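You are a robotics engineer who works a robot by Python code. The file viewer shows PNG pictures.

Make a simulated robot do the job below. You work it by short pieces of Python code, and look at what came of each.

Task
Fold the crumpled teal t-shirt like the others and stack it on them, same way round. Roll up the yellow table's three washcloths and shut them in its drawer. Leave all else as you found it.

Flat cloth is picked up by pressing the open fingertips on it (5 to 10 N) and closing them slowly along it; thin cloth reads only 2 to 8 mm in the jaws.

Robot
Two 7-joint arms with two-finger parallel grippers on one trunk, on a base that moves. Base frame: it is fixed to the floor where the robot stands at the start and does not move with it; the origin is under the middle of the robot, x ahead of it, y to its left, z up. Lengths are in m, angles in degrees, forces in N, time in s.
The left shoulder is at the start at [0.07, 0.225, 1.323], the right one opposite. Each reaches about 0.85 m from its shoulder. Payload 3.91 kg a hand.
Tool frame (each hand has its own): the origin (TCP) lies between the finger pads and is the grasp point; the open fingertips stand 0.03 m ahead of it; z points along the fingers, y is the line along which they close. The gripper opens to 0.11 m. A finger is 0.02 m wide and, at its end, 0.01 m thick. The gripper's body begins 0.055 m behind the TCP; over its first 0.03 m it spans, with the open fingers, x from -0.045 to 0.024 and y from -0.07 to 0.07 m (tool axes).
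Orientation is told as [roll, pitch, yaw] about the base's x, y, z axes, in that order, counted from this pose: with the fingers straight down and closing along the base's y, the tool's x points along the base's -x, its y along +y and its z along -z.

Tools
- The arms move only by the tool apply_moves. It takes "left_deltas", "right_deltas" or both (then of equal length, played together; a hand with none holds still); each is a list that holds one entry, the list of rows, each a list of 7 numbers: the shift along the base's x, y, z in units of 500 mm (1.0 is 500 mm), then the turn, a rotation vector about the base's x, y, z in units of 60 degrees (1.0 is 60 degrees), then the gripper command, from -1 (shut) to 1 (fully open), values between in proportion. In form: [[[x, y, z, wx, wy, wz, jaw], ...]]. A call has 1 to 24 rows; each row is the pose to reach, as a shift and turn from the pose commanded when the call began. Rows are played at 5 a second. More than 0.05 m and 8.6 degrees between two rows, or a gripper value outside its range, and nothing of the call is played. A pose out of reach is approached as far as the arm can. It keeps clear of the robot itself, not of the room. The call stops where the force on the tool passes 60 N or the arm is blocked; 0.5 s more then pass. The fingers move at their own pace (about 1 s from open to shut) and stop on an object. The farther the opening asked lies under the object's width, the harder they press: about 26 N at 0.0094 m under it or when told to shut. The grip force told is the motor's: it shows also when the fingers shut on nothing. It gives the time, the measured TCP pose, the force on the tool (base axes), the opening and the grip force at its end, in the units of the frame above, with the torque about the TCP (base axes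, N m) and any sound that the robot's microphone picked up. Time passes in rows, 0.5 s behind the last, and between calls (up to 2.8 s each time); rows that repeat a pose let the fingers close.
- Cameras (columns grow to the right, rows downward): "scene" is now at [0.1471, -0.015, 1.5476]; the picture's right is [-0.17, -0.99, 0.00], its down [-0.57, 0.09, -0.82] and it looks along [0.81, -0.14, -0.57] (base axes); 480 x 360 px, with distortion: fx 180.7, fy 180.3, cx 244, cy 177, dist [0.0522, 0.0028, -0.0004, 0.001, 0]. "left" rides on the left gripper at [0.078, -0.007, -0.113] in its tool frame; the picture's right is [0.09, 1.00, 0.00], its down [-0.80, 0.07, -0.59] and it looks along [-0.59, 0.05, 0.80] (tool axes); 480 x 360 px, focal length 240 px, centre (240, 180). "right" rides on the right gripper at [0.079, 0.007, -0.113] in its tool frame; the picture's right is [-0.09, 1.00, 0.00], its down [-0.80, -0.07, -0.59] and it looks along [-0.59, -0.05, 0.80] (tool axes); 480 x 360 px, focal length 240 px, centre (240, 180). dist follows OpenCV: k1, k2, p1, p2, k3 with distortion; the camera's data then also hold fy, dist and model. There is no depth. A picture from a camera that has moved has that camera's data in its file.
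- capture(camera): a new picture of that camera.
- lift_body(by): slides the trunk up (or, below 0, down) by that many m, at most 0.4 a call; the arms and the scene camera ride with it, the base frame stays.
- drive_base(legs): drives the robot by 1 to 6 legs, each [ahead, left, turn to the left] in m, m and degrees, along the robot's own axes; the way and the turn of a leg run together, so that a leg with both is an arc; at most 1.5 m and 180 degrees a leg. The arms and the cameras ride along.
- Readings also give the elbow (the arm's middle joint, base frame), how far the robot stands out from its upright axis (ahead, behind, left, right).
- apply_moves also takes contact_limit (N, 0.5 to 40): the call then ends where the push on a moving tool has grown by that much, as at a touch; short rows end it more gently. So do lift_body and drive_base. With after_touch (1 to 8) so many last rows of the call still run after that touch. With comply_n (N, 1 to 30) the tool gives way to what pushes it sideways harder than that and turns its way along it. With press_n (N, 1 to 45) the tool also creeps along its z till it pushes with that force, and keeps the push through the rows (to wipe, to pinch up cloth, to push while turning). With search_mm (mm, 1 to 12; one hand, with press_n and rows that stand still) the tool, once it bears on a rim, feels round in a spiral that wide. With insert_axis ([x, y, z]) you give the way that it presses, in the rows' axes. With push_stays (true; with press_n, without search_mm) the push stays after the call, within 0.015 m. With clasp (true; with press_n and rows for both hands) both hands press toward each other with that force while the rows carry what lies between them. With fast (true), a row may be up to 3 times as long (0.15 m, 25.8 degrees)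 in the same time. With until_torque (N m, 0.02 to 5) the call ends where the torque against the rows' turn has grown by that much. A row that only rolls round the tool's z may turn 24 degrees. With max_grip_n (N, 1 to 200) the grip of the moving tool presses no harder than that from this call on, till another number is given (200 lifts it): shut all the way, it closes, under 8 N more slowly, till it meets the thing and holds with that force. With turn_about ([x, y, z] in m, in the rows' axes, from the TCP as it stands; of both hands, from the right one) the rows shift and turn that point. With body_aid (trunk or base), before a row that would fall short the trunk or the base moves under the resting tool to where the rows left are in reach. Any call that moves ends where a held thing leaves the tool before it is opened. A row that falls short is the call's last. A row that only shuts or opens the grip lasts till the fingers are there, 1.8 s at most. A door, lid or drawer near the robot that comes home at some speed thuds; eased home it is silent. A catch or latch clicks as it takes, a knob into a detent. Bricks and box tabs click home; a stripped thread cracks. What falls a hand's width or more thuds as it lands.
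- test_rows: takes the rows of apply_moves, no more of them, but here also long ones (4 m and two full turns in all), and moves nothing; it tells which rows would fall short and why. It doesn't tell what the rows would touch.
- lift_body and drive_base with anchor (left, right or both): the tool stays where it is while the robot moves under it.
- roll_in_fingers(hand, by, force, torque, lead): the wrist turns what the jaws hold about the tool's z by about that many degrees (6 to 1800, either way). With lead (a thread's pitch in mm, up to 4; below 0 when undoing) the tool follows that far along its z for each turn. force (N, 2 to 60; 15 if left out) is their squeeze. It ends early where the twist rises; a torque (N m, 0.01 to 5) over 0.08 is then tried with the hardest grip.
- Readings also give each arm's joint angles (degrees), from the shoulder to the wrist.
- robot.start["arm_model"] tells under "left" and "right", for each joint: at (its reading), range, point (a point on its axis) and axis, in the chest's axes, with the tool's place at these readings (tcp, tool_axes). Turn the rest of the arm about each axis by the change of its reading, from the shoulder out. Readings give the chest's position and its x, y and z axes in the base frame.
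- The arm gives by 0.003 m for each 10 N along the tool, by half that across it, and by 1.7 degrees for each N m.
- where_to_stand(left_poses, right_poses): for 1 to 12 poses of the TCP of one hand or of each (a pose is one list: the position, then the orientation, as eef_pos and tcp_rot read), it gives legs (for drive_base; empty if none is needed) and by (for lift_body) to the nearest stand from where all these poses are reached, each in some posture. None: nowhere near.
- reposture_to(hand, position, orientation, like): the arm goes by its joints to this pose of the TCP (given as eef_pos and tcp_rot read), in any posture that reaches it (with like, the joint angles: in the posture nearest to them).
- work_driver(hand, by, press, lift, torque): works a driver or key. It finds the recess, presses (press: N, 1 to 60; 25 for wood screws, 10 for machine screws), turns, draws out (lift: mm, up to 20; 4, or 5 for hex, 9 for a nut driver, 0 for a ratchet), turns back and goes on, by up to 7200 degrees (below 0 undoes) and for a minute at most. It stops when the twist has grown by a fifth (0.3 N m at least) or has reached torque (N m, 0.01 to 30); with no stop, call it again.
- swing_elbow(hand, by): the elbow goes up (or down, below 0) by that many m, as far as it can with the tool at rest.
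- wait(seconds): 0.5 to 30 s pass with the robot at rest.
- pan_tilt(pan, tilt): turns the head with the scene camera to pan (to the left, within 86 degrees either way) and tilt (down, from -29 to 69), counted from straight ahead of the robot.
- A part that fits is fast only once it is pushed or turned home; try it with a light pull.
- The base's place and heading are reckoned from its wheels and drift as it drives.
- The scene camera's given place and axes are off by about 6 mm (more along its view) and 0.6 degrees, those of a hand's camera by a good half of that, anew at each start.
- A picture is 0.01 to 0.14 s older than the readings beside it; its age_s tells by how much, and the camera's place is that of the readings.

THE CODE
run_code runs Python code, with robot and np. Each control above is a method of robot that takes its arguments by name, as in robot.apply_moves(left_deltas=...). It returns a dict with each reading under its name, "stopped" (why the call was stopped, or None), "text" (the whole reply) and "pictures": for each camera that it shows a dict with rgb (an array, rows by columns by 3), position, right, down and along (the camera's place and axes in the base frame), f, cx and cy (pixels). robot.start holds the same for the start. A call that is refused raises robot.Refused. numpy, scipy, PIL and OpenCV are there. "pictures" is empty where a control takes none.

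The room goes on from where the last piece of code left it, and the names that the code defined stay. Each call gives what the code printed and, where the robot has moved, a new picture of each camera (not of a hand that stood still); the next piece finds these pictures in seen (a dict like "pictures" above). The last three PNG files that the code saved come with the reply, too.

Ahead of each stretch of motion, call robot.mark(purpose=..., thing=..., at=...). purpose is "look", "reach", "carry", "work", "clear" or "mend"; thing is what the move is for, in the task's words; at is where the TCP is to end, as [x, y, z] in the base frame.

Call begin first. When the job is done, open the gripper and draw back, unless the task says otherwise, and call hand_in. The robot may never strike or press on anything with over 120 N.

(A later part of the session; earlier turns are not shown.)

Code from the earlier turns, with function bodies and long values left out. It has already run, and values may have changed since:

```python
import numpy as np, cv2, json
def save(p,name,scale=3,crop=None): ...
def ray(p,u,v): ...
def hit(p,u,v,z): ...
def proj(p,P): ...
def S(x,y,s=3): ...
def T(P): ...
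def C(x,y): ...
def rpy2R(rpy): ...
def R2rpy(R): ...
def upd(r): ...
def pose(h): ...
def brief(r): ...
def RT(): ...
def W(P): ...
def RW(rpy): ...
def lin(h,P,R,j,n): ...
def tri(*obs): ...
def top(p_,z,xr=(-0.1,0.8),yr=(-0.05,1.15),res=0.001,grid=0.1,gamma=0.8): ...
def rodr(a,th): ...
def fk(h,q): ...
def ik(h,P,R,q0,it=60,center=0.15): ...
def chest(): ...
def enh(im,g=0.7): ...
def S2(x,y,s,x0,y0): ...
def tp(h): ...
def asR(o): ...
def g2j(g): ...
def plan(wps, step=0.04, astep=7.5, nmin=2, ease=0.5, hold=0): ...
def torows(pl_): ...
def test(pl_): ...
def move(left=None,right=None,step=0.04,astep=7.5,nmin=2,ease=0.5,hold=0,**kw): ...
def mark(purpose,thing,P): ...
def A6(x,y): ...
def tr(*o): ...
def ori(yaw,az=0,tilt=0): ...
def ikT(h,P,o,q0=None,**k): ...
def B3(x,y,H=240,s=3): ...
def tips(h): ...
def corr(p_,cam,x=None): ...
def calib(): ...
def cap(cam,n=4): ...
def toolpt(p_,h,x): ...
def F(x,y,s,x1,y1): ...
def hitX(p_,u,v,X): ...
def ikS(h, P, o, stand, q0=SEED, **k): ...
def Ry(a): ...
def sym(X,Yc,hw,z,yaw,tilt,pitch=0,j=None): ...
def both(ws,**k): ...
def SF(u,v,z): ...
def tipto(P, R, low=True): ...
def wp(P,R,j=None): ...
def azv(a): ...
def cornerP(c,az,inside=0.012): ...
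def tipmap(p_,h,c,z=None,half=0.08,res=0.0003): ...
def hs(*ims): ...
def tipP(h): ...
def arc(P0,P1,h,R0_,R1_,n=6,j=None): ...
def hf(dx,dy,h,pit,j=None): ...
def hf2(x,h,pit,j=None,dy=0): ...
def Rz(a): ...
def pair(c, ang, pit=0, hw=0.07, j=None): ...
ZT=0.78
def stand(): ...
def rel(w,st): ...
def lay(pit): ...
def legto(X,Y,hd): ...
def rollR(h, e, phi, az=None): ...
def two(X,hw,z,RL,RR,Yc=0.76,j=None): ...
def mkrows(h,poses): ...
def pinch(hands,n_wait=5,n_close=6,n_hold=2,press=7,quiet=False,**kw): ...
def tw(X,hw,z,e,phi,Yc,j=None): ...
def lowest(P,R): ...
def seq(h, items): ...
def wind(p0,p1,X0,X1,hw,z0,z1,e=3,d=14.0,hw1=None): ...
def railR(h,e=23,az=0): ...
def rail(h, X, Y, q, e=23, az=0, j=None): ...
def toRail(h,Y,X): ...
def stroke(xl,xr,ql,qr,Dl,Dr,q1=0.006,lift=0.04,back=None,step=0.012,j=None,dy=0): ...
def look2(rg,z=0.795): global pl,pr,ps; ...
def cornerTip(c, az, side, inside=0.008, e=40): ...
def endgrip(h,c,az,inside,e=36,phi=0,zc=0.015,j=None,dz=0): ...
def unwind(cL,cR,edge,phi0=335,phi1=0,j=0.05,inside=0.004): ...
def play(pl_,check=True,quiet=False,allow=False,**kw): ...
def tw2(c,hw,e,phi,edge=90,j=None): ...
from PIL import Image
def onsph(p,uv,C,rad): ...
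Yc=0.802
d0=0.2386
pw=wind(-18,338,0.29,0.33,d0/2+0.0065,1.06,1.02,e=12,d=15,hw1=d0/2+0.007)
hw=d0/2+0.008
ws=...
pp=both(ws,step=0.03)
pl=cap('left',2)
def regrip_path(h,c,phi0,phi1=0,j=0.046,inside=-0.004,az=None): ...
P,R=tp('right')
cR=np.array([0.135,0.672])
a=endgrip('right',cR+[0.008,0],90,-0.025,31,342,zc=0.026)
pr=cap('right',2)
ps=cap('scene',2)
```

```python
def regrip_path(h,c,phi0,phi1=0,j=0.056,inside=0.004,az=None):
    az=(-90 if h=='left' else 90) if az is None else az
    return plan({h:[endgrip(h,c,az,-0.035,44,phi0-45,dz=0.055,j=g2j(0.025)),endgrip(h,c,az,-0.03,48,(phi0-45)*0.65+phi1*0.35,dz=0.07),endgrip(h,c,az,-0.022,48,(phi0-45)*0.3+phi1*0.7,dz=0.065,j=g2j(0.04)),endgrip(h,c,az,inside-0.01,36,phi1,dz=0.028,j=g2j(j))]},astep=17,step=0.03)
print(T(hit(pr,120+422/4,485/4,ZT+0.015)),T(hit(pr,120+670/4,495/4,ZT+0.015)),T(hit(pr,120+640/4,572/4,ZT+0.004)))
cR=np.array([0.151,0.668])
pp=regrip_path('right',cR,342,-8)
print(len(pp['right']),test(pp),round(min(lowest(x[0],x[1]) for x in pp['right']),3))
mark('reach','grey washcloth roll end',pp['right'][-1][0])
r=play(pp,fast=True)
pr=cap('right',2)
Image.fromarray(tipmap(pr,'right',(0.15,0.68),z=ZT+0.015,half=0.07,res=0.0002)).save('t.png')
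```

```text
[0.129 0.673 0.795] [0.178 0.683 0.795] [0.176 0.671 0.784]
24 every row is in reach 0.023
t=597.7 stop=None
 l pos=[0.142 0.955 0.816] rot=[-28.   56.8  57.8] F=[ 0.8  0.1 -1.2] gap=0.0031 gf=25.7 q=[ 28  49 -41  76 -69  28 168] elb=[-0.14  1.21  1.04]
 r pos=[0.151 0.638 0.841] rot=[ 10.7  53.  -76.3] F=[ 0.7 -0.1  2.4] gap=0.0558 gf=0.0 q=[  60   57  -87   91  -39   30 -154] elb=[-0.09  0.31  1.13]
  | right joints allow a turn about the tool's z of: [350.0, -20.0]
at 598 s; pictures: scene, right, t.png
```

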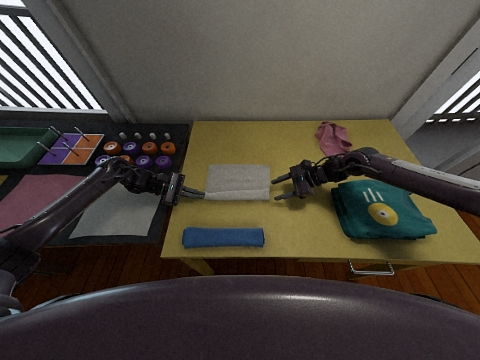

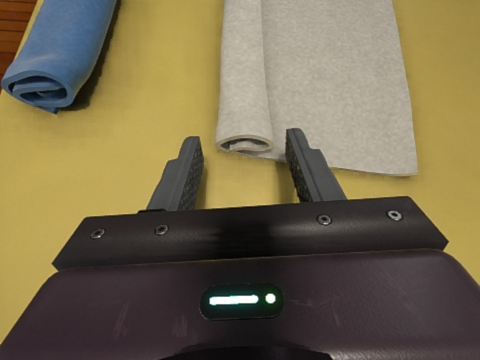

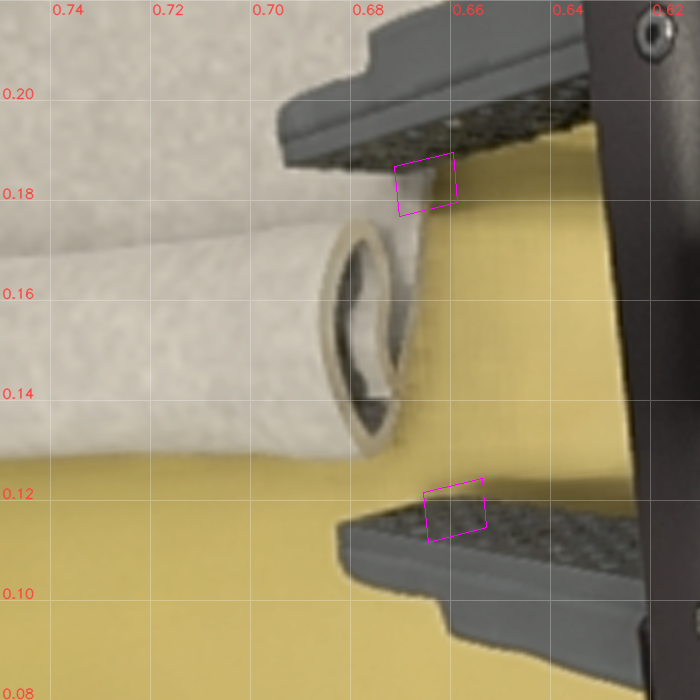

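```python
def shut(h,n=6,**kw):
    P,R=tp(h); return play({h:[(P,R,-1)]*n},max_grip_n=20,**kw)
cR=np.array([0.1515,0.676])
a=endgrip('right',cR,90,0.016,36,-3,zc=0.018)
mark('reach','grey washcloth roll end',a[0])
r=play(plan({'right':[a]},step=0.012),quiet=True)
r=shut('right')
P,R=tp('left')
mark('clear','grey washcloth roll end',P)
r=play({'left':[(P,R,g2j(0.02))]*4},quiet=True)
cL=np.array([0.143,0.932])
a=endgrip('left',cL,-90,-0.025,31,342,zc=0.026)
r=play(plan({'left':[a]},step=0.012))
pr=cap('right',2);pl=cap('left',2);ps=cap('scene',2)
Image.fromarray(np.concatenate([pl['rgb'][0:220,120:360],pr['rgb'][0:220,120:360]],1)).resize((1440,660),Image.BICUBIC).save('h.png');save(ps,'s.png',5,crop=(150,130,350,260))
```

```text
t=602.1 stop=None
 l pos=[0.143 0.955 0.815] rot=[-28.   56.8  57.8] F=[ 0.7  0.  -1.2] gap=0.0031 gf=26.0 q=[ 28  49 -41  76 -69  28 168] elb=[-0.14  1.21  1.04]
 r pos=[0.151 0.668 0.815] rot=[  4.1  53.8 -84.8] F=[-1.2 -0.3  1.1] gap=0.0075 gf=20.7 q=[  56   52  -86   88  -37   27 -150] elb=[-0.08  0.32  1.11]
  | right joints allow a turn about the tool's z of: [350.0, -50.0]
t=605.2 stop=None
 l pos=[0.143 0.983 0.821] rot=[-27.4  54.7  57.9] F=[ 2.7  0.9 -1. ] gap=0.0201 gf=0.0 q=[ 30  51 -41  75 -71  28 166] elb=[-0.14  1.22  1.06]
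 r pos=[0.151 0.668 0.816] rot=[  4.1  53.8 -84.8] F=[-0.4  0.6  1.4] gap=0.0075 gf=20.0 q=[  56   52  -86   88  -37   27 -150] elb=[-0.08  0.32  1.11]
  | left joints allow a turn about the tool's z of: [360.0, -10.0]
at 605 s; pictures: scene, right, left, h.png, s.png
```

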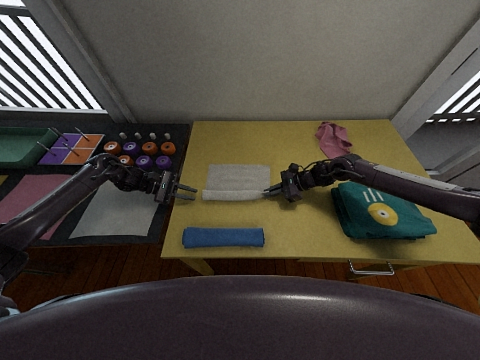

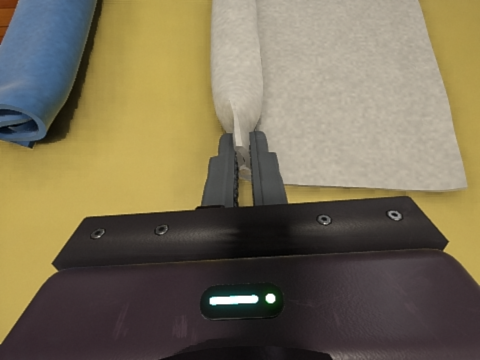

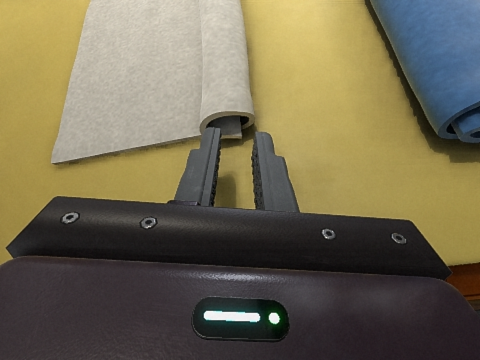

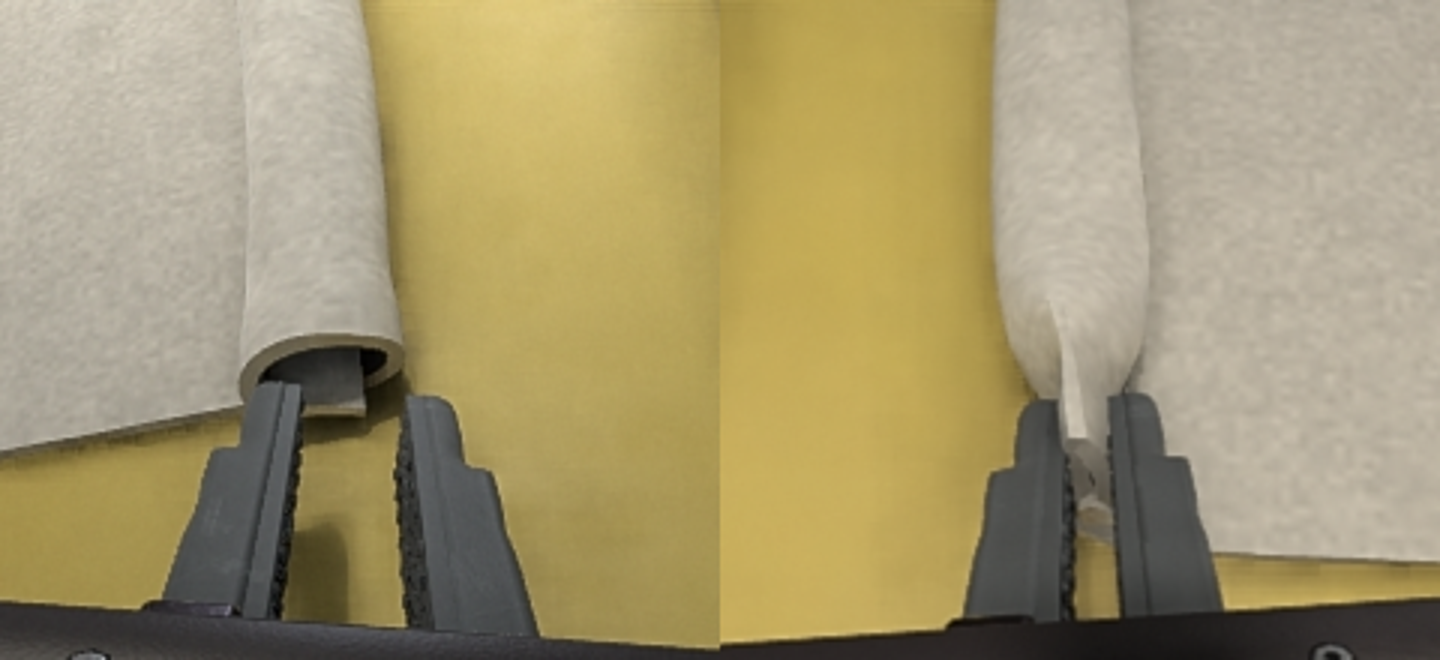

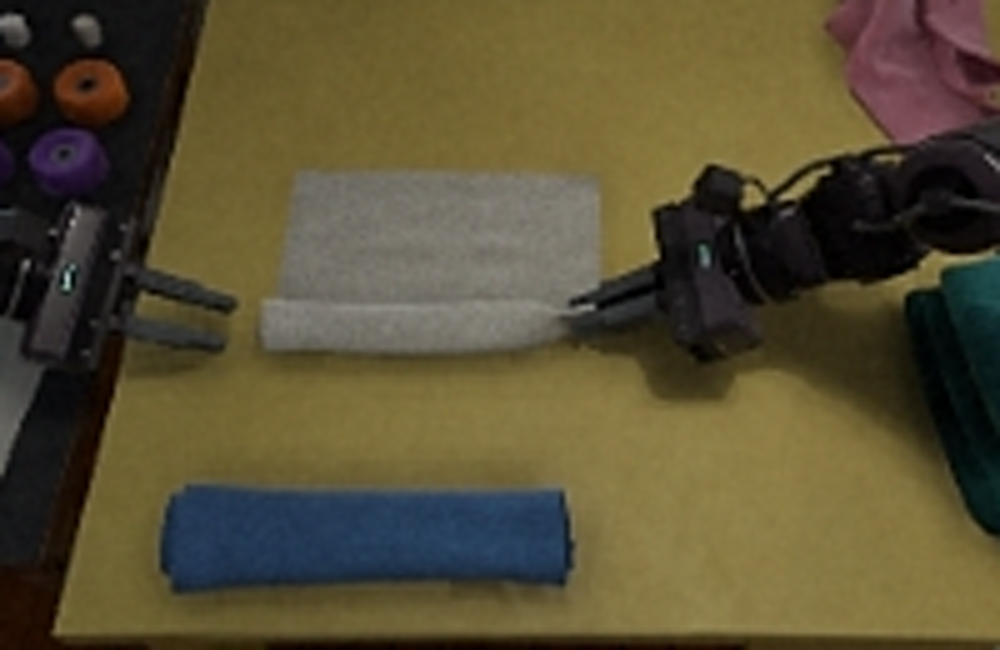

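```python
print(T(hit(pl,120+240/3,378/3,ZT+0.015)),T(hit(pl,120+402/3,352/3,ZT+0.015)),T(hit(pl,120+365/3,412/3,ZT+0.008)))
cL=np.array([0.147,0.934])
pp=regrip_path('left',cL,342,-3,j=0.054)
print(len(pp['left']),test(pp),round(min(lowest(x[0],x[1]) for x in pp['left']),3))
mark('reach','grey washcloth roll end',pp['left'][-1][0])
r=play(pp,fast=True)
pl=cap('left',2)
Image.fromarray(tipmap(pl,'left',(0.15,0.93),z=ZT+0.015,half=0.07,res=0.0002)).save('t.png')
```

```text
[0.172 0.929 0.795] [0.131 0.932 0.795] [0.142 0.942 0.788]
23 every row is in reach 0.024
t=610.2 stop=None
 l pos=[0.147 0.964 0.84 ] rot=[-3.9 54.  85. ] F=[ 2.3  0.7 -1.9] gap=0.0530 gf=0.1 q=[  59   62  -86   88  -42   36 -155] elb=[-0.11  1.25  1.14]
 r pos=[0.151 0.668 0.816] rot=[  4.1  53.8 -84.8] F=[-0.3  0.3  0.7] gap=0.0075 gf=19.7 q=[  56   52  -86   88  -37   27 -150] elb=[-0.08  0.32  1.11]
  | left joints allow a turn about the tool's z of: [20.0, -350.0]
at 610 s; pictures: scene, left, t.png
```

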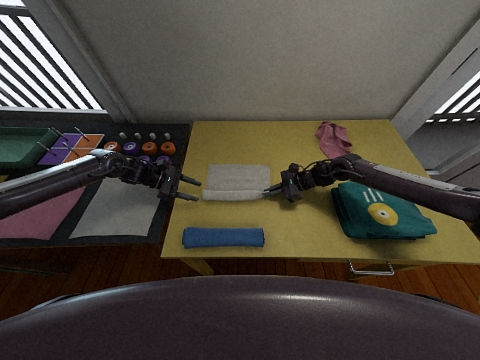

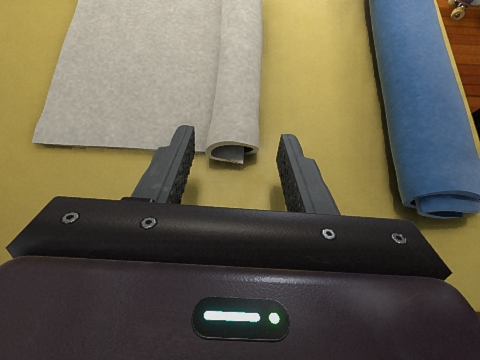

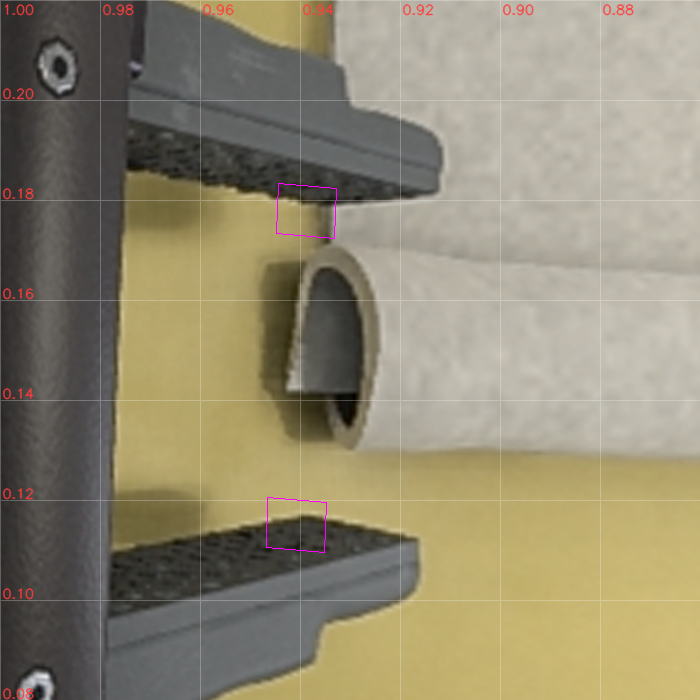

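```python
cL=np.array([0.150,0.933])
a=endgrip('left',cL,-90,0.016,36,-3,zc=0.018)
mark('reach','grey washcloth roll end',a[0])
r=play(plan({'left':[a]},step=0.012),quiet=True)
r=shut('left')
tl,trr=tipP('left'),tipP('right');h0=np.linalg.norm((tl-trr)[:2])/2;Yc=round((tl[1]+trr[1])/2,3);print(h0,Yc)
ws=[tw(0.165,h0+0.001,0.84,30,-5,Yc),tw(0.20,h0+0.004,0.91,18,-11,Yc),tw(0.23,h0+0.005,0.975,12,-18,Yc)]
pp=both(ws,step=0.03)
mark('work','roll up the grey washcloth',ws[-1][0][0])
r=play(pp)
pr=cap('right',2);pl=cap('left',2);ps=cap('scene',2)
Image.fromarray(np.concatenate([pl['rgb'][0:220,120:360],pr['rgb'][0:220,120:360]],1)).resize((1440,660),Image.BICUBIC).save('h.png');save(ps,'s.png',5,crop=(150,100,350,230))
```

```text
t=614.1 stop=None
 l pos=[0.15  0.941 0.816] rot=[-3.7 53.6 85.4] F=[2.  0.9 0.4] gap=0.0075 gf=19.2 q=[  57   58  -87   86  -40   34 -154] elb=[-0.1   1.24  1.12]
 r pos=[0.151 0.667 0.816] rot=[  4.1  53.8 -84.8] F=[-0.4  0.3  0.8] gap=0.0075 gf=19.7 q=[  56   52  -86   88  -37   27 -150] elb=[-0.08  0.32  1.11]
  | left joints allow a turn about the tool's z of: [20.0, -350.0]
0.11264334718862531 0.804
t=616.0 stop=None
 l pos=[0.231 0.95  0.982] rot=[-56.4  68.5  31.6] F=[ 1.8 -2.6 -1.9] gap=0.0071 gf=19.2 q=[  66   56  -80   76  -38   62 -160] elb=[-0.08  1.24  1.15]
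 r pos=[0.231 0.658 0.982] rot=[ 55.8  68.7 -32.3] F=[-1.   3.3  0.8] gap=0.0075 gf=19.4 q=[  63   52  -77   81  -33   54 -154] elb=[-0.07  0.32  1.14]
  | left joints allow a turn about the tool's z of: [80.0, -360.0]
  | right joints allow a turn about the tool's z of: [350.0, -70.0]
at 617 s; pictures: scene, right, left, h.png, s.png
```

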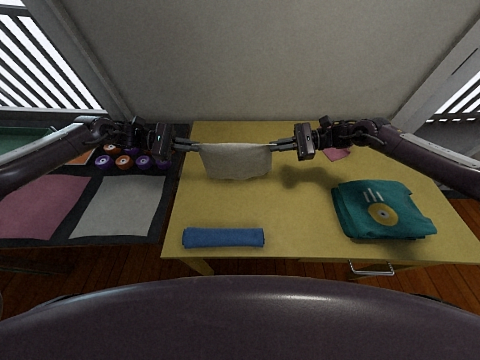

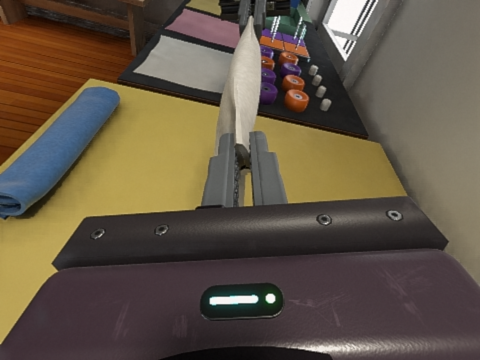

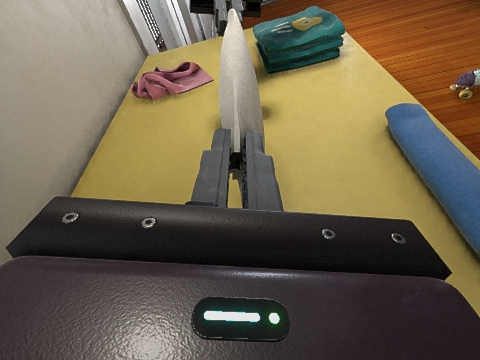

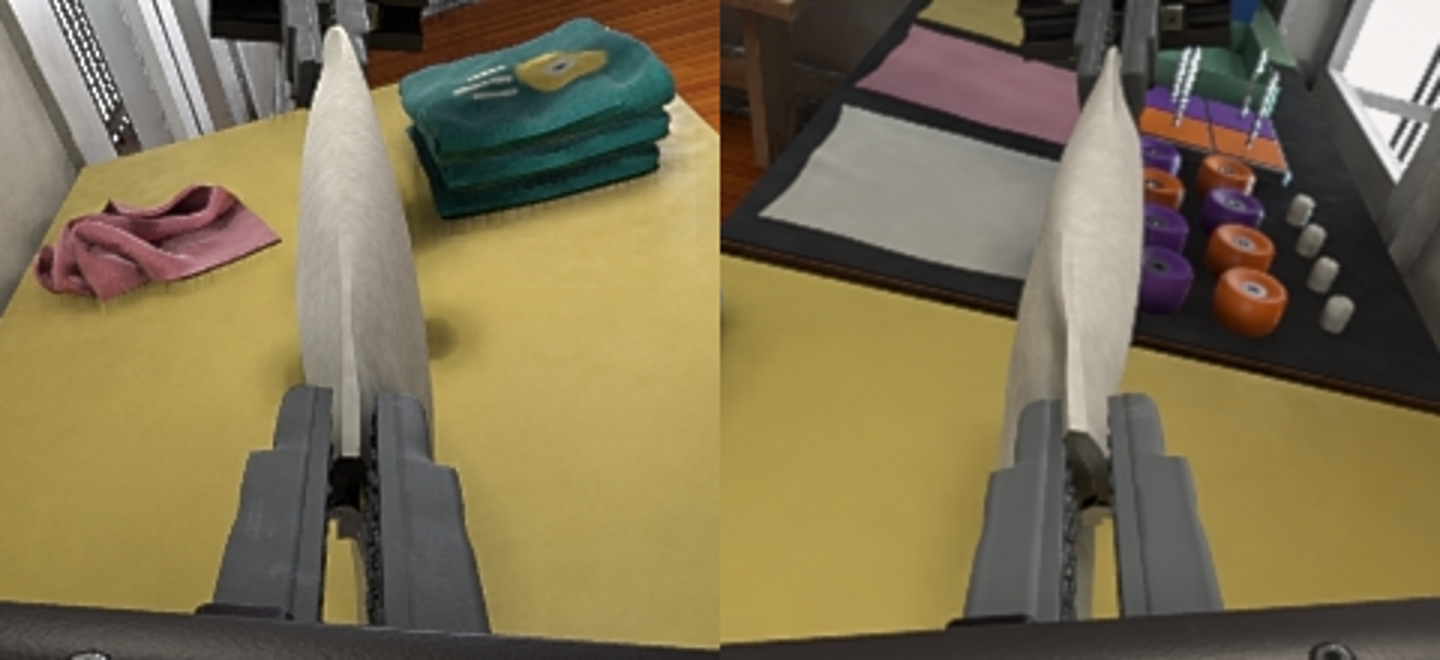

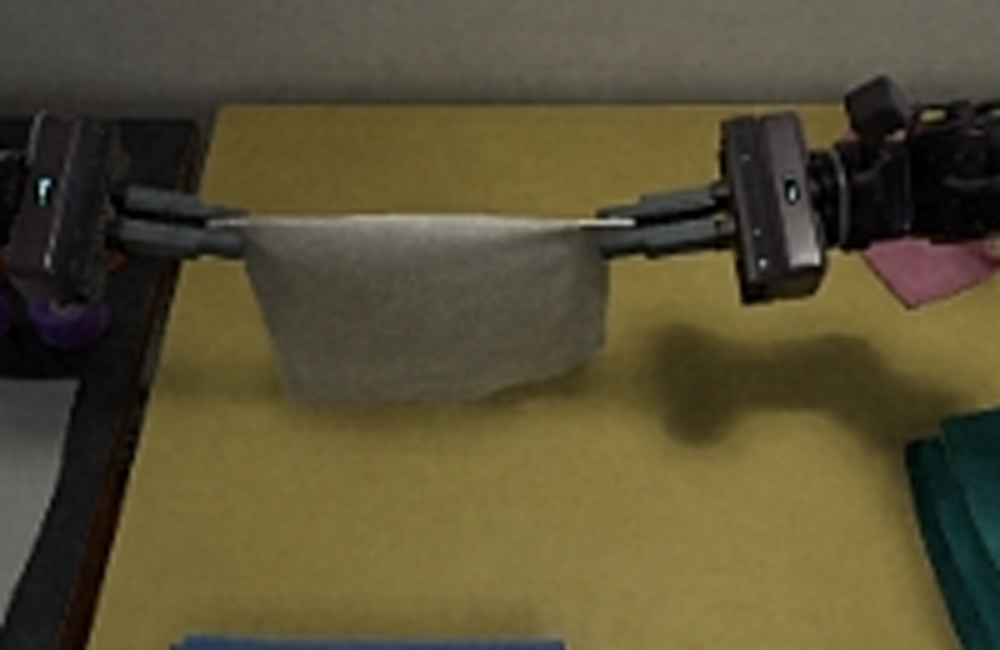

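```python
pw=wind(-18,338,0.23,0.21,h0+0.006,0.975,0.91,e=12,d=15,hw1=h0+0.007)
mark('work','roll up the grey washcloth',pw['left'][-1][0])
r=play(pw,fast=True)
ps=cap('scene',2); pl=cap('left',2); pr=cap('right',2)
save(ps,'s.png',5,crop=(150,110,350,240))
Image.fromarray(np.concatenate([pl['rgb'][0:220,120:360],pr['rgb'][0:220,120:360]],1)).resize((1440,660),Image.BICUBIC).save('h.png')
```

```text
t=622.5 stop=None
 l pos=[0.211 0.953 0.916] rot=[-61.6  64.9  26. ] F=[ 2.  -3.4 -1.5] gap=0.0065 gf=21.7 q=[ 47  45 -51  61 -74  50 162] elb=[-0.08  1.2   1.08]
 r pos=[0.21  0.656 0.916] rot=[ 62.   64.8 -26. ] F=[-0.8  4.4  3.5] gap=0.0054 gf=20.0 q=[ 39  36 -36  66 -76  36 166] elb=[-0.08  0.38  1.04]
  | left joints allow a turn about the tool's z of: [360.0, -10.0]
  | right joints allow a turn about the tool's z of: [10.0, -360.0]
at 623 s; pictures: scene, right, left, s.png, h.png
```

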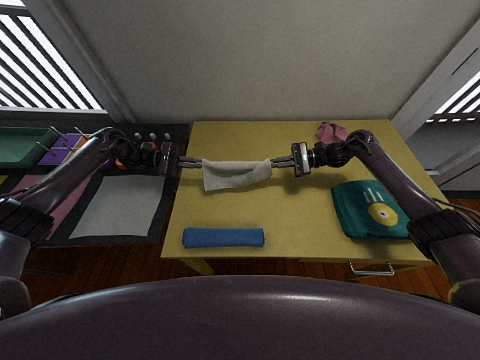

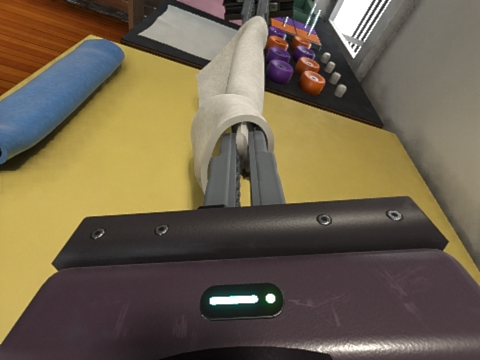

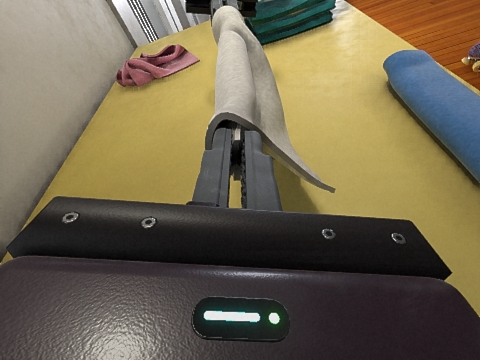

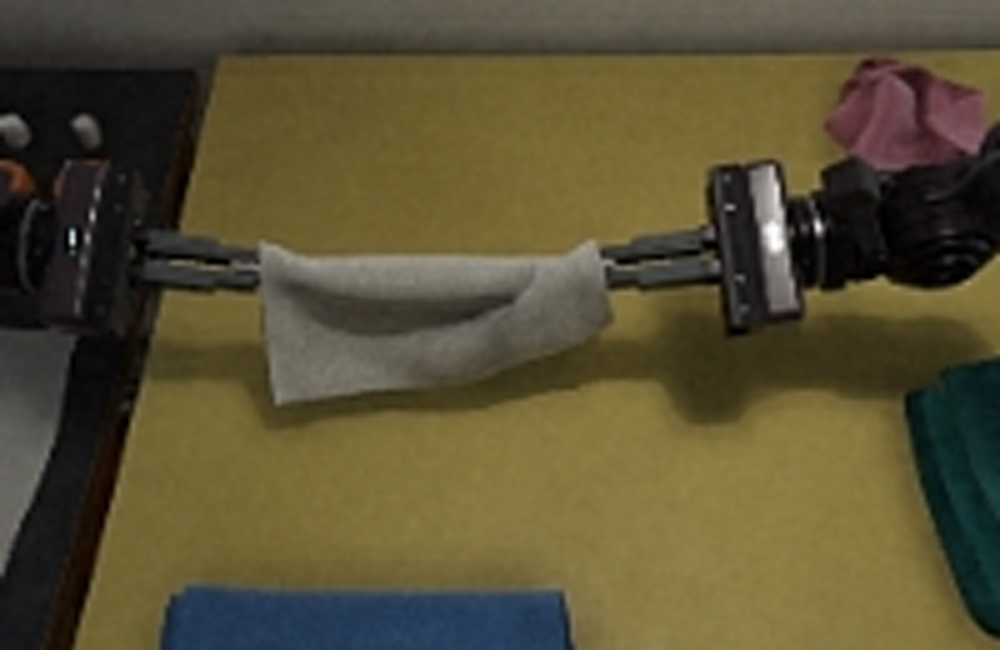

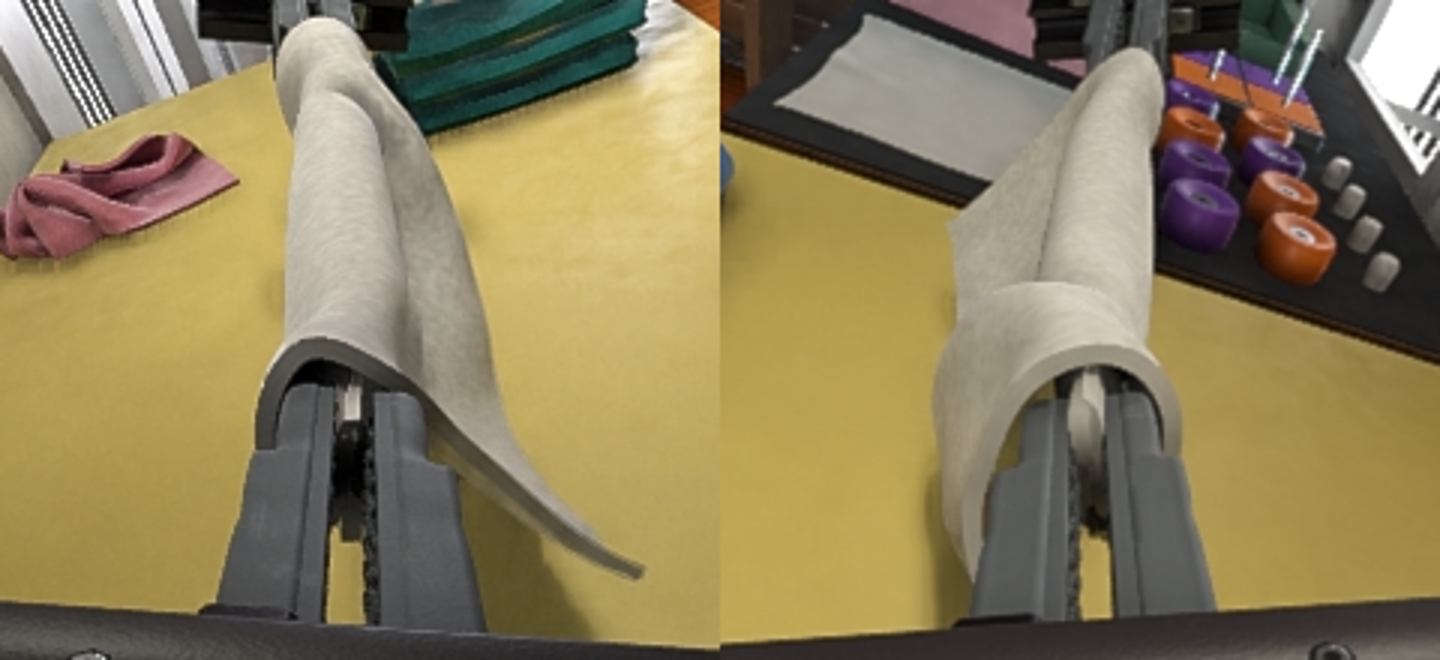

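```python
hw=h0+0.006
ws=[tw(0.20,hw,0.872,15,339,Yc),tw(0.165,hw,0.835,21,341,Yc),tw(0.12,hw-0.001,0.811,28,343,Yc),tw(0.08,hw-0.002,0.802,31,344,Yc)]
pp=both(ws,step=0.022)
print(len(pp['left']),test(pp),[round(min(lowest(x[0],x[1]) for x in pp[h]),3) for h in pp])
mark('carry','grey washcloth roll',pp['left'][-1][0])
r=play(pp)
ps=cap('scene',2); pl=cap('left',2); pr=cap('right',2)
save(ps,'s.png',5,crop=(150,150,350,270))
Image.fromarray(np.concatenate([pl['rgb'][0:220,120:360],pr['rgb'][0:220,120:360]],1)).resize((1440,660),Image.BICUBIC).save('h.png')
```

```text
9 every row is in reach [np.float64(0.012), np.float64(0.012)]
t=625.3 stop=None
 l pos=[0.082 0.946 0.82 ] rot=[-25.6  55.7  60.4] F=[ 3.3 -4.6  5.4] gap=0.0065 gf=22.3 q=[ 10  51 -25  92 -69  20 172] elb=[-0.2   1.22  1.03]
 r pos=[0.081 0.661 0.819] rot=[ 25.2  55.7 -60.2] F=[1.6 7.2 7. ] gap=0.0058 gf=21.1 q=[  7  36 -16  92 -77   5 172] elb=[-0.2   0.38  0.98]
  | left joints allow a turn about the tool's z of: [360.0, 0.0]
  | right joints allow a turn about the tool's z of: [0.0, -360.0]
at 625 s; pictures: scene, right, left, s.png, h.png
```

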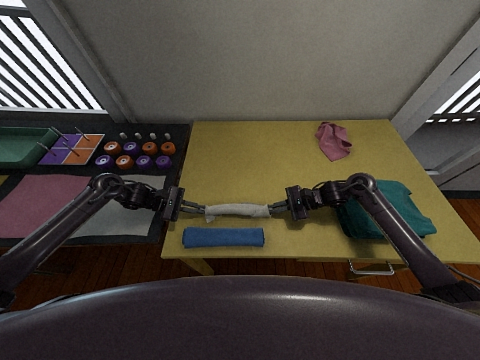

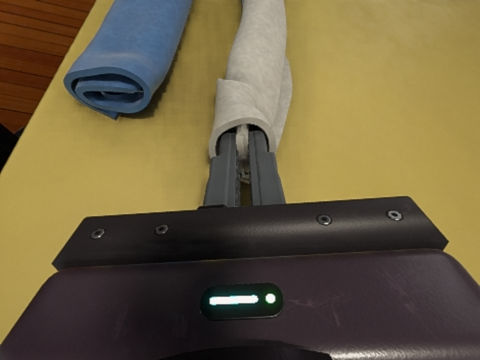

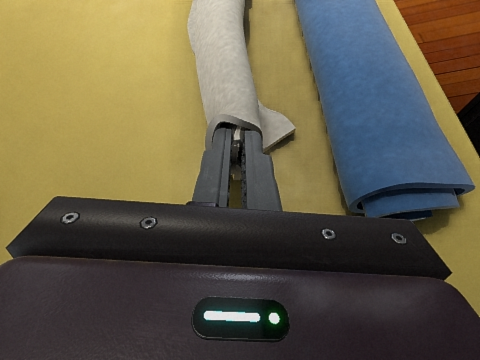

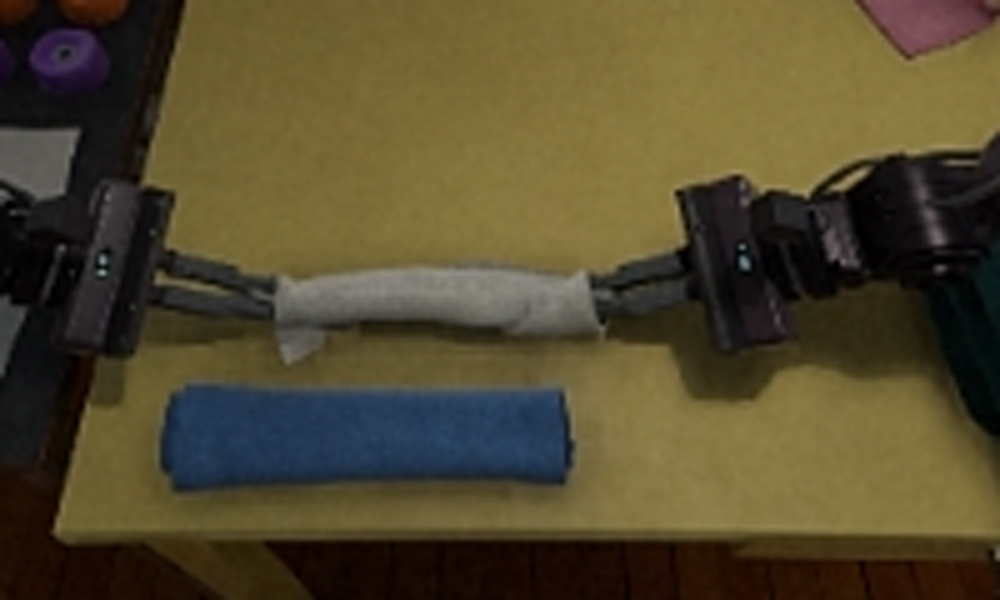

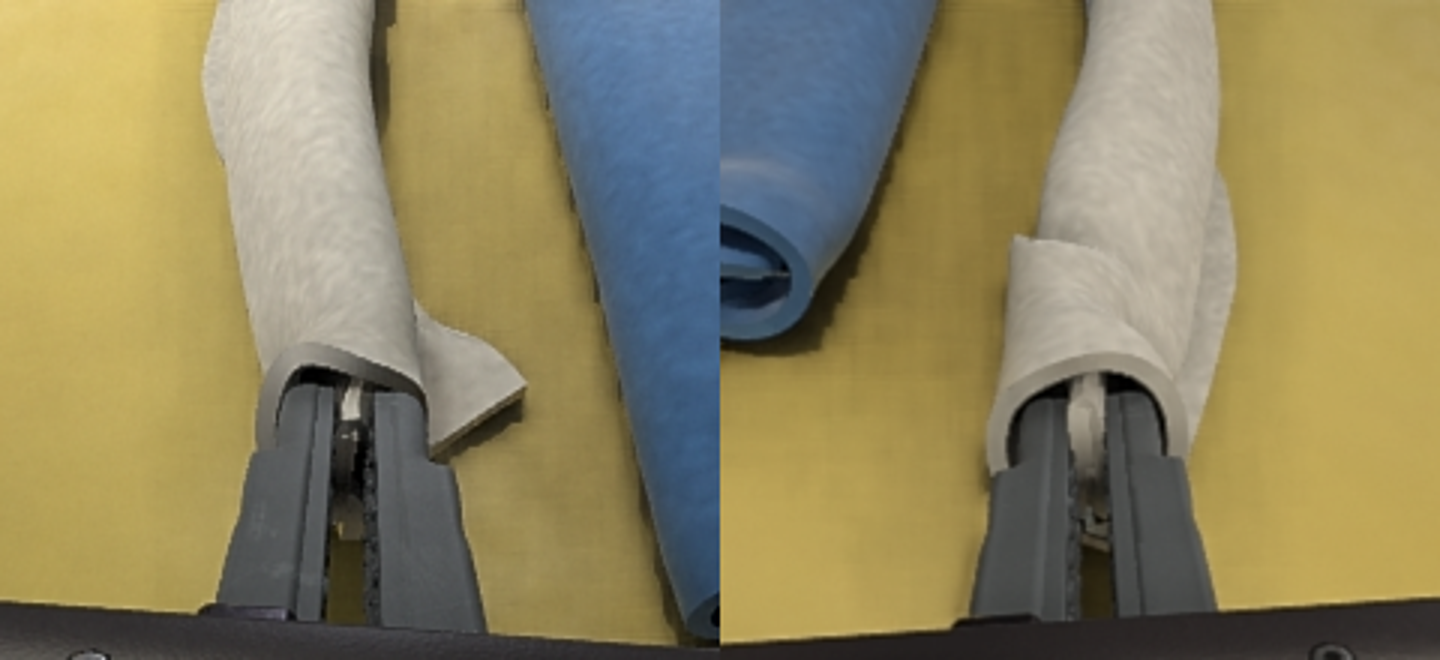

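```python
ws=[tw(0.095,h0+0.005,0.835,26,335,Yc),tw(0.15,h0+0.006,0.885,20,305,Yc),tw(0.21,h0+0.006,0.905,18,275,Yc)]
pp=both(ws,step=0.03)
print(len(pp['left']),test(pp),[round(min(lowest(x[0],x[1]) for x in pp[h]),3) for h in pp])
mark('mend','grey washcloth roll',pp['left'][-1][0])
r=play(pp)
ps=cap('scene',2); pl=cap('left',2); pr=cap('right',2)
save(ps,'s.png',5,crop=(150,120,350,240))
Image.fromarray(np.concatenate([pl['rgb'][0:220,60:420],pr['rgb'][0:220,60:420]],1)).resize((1620,495),Image.BICUBIC).save('h.png')
```

```text
11 every row is in reach [np.float64(0.021), np.float64(0.021)]
t=628.1 stop=None
 l pos=[0.209 0.953 0.912] rot=[-71.7   5.3   2.4] F=[ 2.6 -1.3 -2.3] gap=0.0061 gf=21.0 q=[ 46  48 -51  69 -70  44 107] elb=[-0.09  1.21  1.08]
 r pos=[0.21  0.656 0.913] rot=[71.6  5.3 -2.2] F=[-3.2  3.2  1.7] gap=0.0051 gf=18.6 q=[ 40  40 -40  72 -72  32 110] elb=[-0.08  0.37  1.05]
  | left joints allow a turn about the tool's z of: [350.0, -70.0]
  | right joints allow a turn about the tool's z of: [70.0, -350.0]
at 629 s; pictures: scene, right, left, s.png, h.png
```

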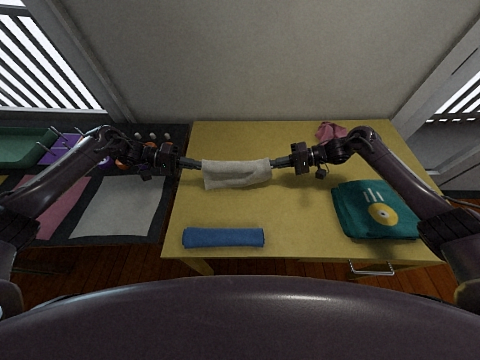

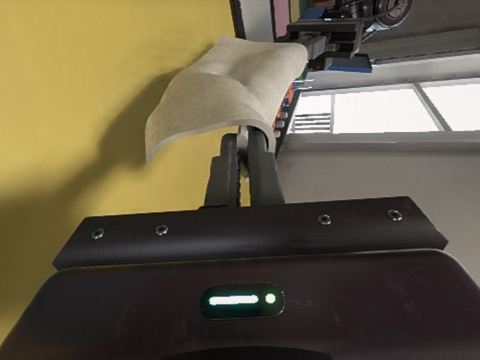

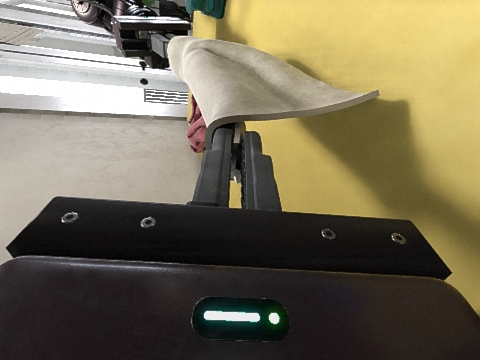

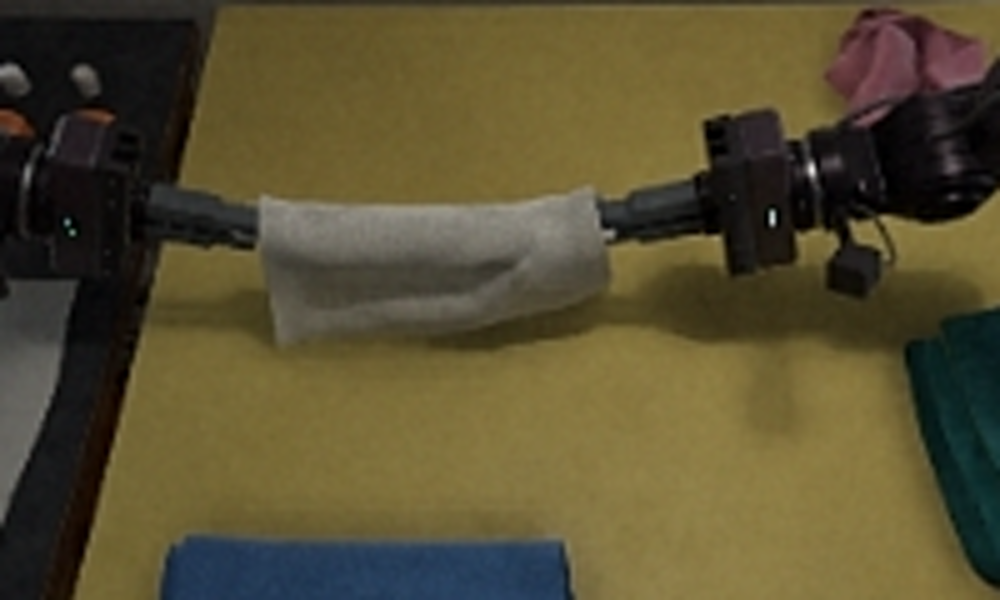

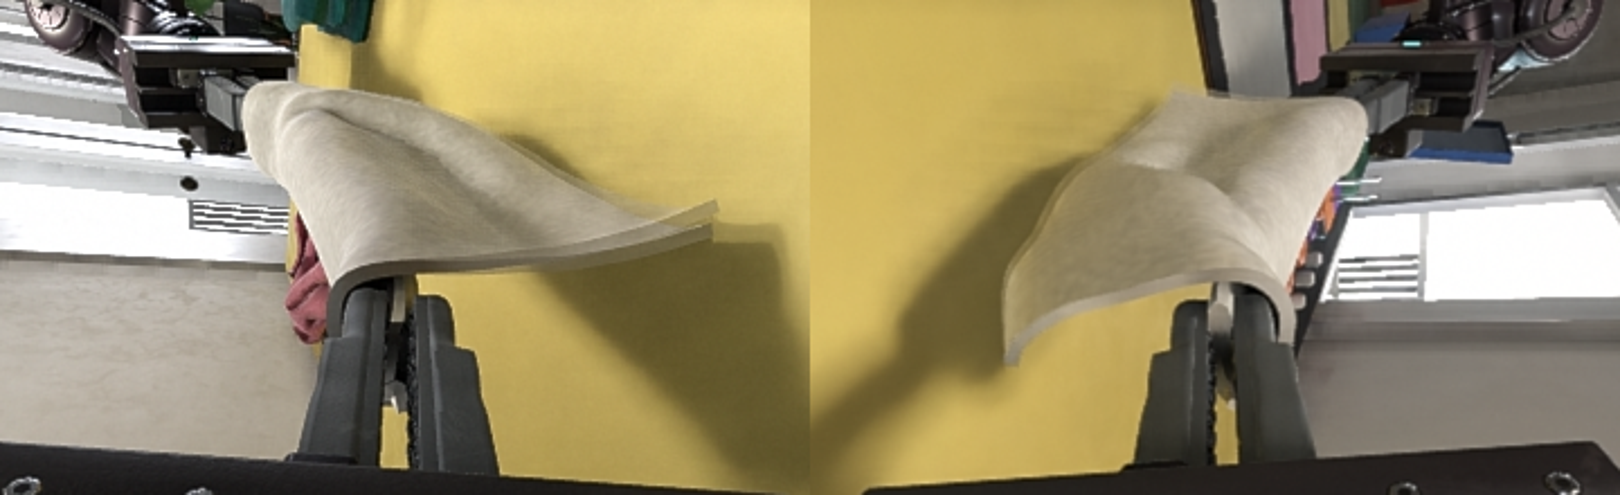

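```python
hw=h0+0.006
ws=[tw(0.245,hw,0.893,19,270,Yc),tw(0.245,hw,0.876,20,268,Yc),tw(0.20,hw,0.862,21,268,Yc),tw(0.15,hw,0.846,24,270,Yc)]
pp=both(ws,step=0.022)
print(len(pp['left']),test(pp),[round(min(lowest(x[0],x[1]) for x in pp[h]),3) for h in pp])
mark('mend','grey washcloth roll',pp['left'][-1][0])
r=play(pp)
ps=cap('scene',2); pl=cap('left',2); pr=cap('right',2)
save(ps,'s.png',5,crop=(150,140,350,260))
Image.fromarray(np.concatenate([pl['rgb'][0:220,60:420],pr['rgb'][0:220,60:420]],1)).resize((1620,495),Image.BICUBIC).save('h.png')
```

```text
9 every row is in reach [np.float64(0.037), np.float64(0.037)]
t=631.5 stop=None
 l pos=[0.149 0.95  0.857] rot=[-65.8  -0.4   0.1] F=[ 1.4 -1.3 -3. ] gap=0.0058 gf=20.7 q=[ 35  55 -52  82 -59  38 105] elb=[-0.13  1.23  1.08]
 r pos=[0.148 0.658 0.858] rot=[65.8 -0.1 -0.1] F=[-0.3  1.7  1.7] gap=0.0051 gf=18.3 q=[ 30  46 -43  85 -62  27 107] elb=[-0.13  0.34  1.04]
  | left joints allow a turn about the tool's z of: [320.0, -80.0]
  | right joints allow a turn about the tool's z of: [70.0, -330.0]
at 632 s; pictures: scene, right, left, s.png, h.png
```

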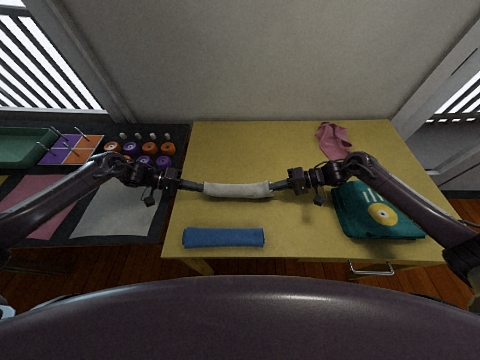

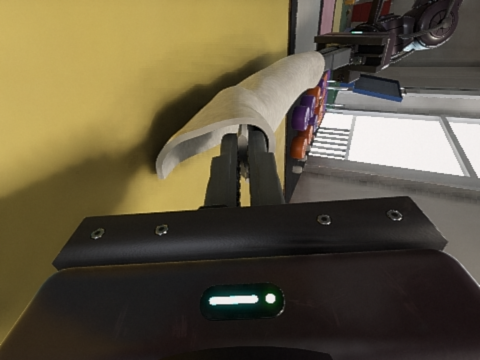

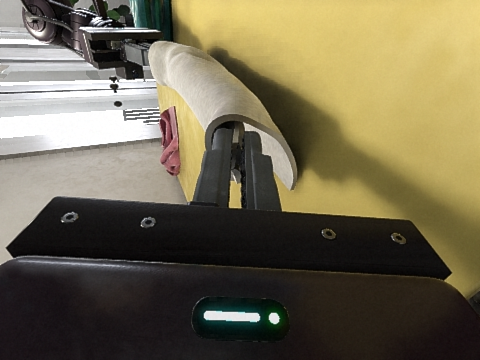

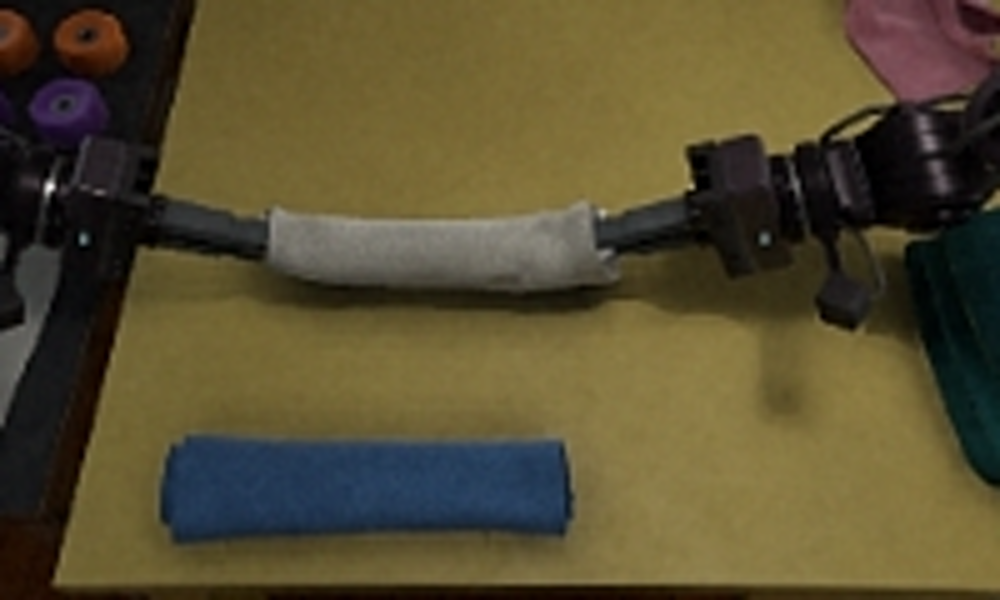

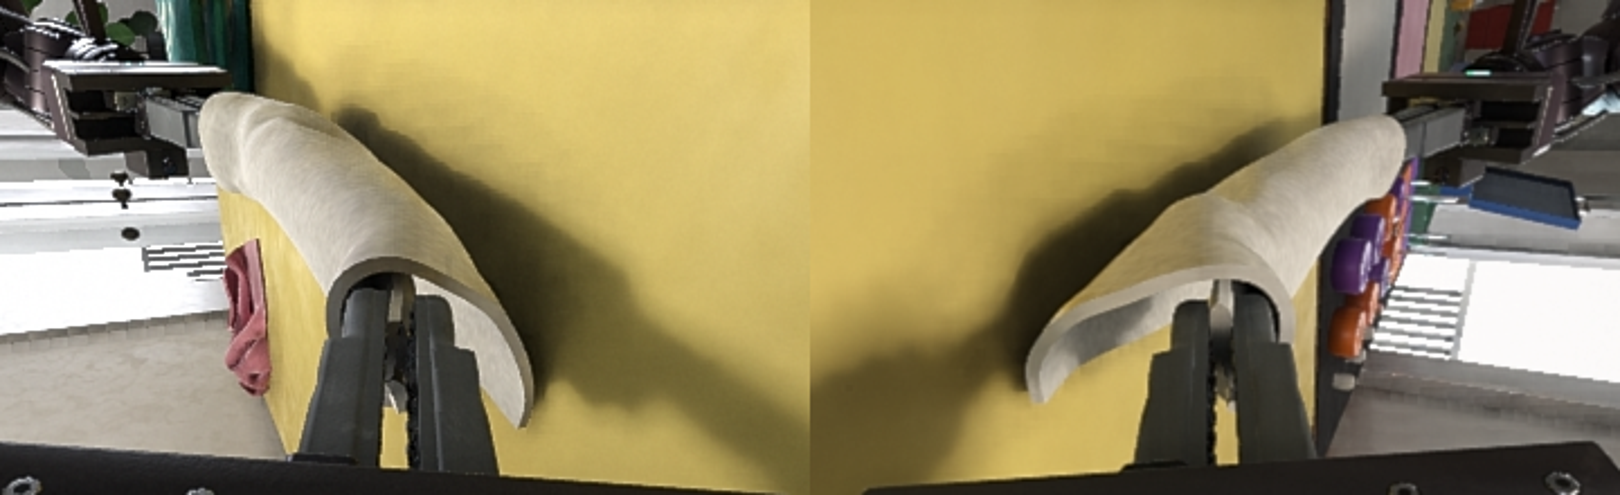

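```python
ws=[tw(0.125,hw,0.828,29,280,Yc),tw(0.103,hw-0.001,0.813,32,305,Yc),tw(0.092,hw-0.002,0.804,32,344,Yc)]
pp=both(ws,step=0.018)
print(len(pp['left']),test(pp),[round(min(lowest(x[0],x[1]) for x in pp[h]),3) for h in pp])
mark('carry','grey washcloth roll',pp['left'][-1][0])
r=play(pp)
ps=cap('scene',2); pl=cap('left',2); pr=cap('right',2)
save(ps,'s.png',5,crop=(150,150,350,270))
Image.fromarray(np.concatenate([pl['rgb'][0:220,120:360],pr['rgb'][0:220,120:360]],1)).resize((1440,660),Image.BICUBIC).save('h.png')
```

```text
12 every row is in reach [np.float64(0.006), np.float64(0.006)]
t=634.5 stop=None
 l pos=[0.092 0.946 0.821] rot=[-24.2  54.7  61.1] F=[ 3.2 -2.   2.8] gap=0.0058 gf=21.0 q=[ 13  51 -27  90 -70  19 173] elb=[-0.19  1.22  1.03]
 r pos=[0.091 0.662 0.82 ] rot=[ 24.4  54.6 -61. ] F=[-1.5  3.2  0. ] gap=0.0051 gf=18.0 q=[ 10  36 -18  91 -77   4 173] elb=[-0.19  0.38  0.98]
  | left joints allow a turn about the tool's z of: [360.0, 0.0]
  | right joints allow a turn about the tool's z of: [0.0, -360.0]
at 634 s; pictures: scene, right, left, s.png, h.png
```

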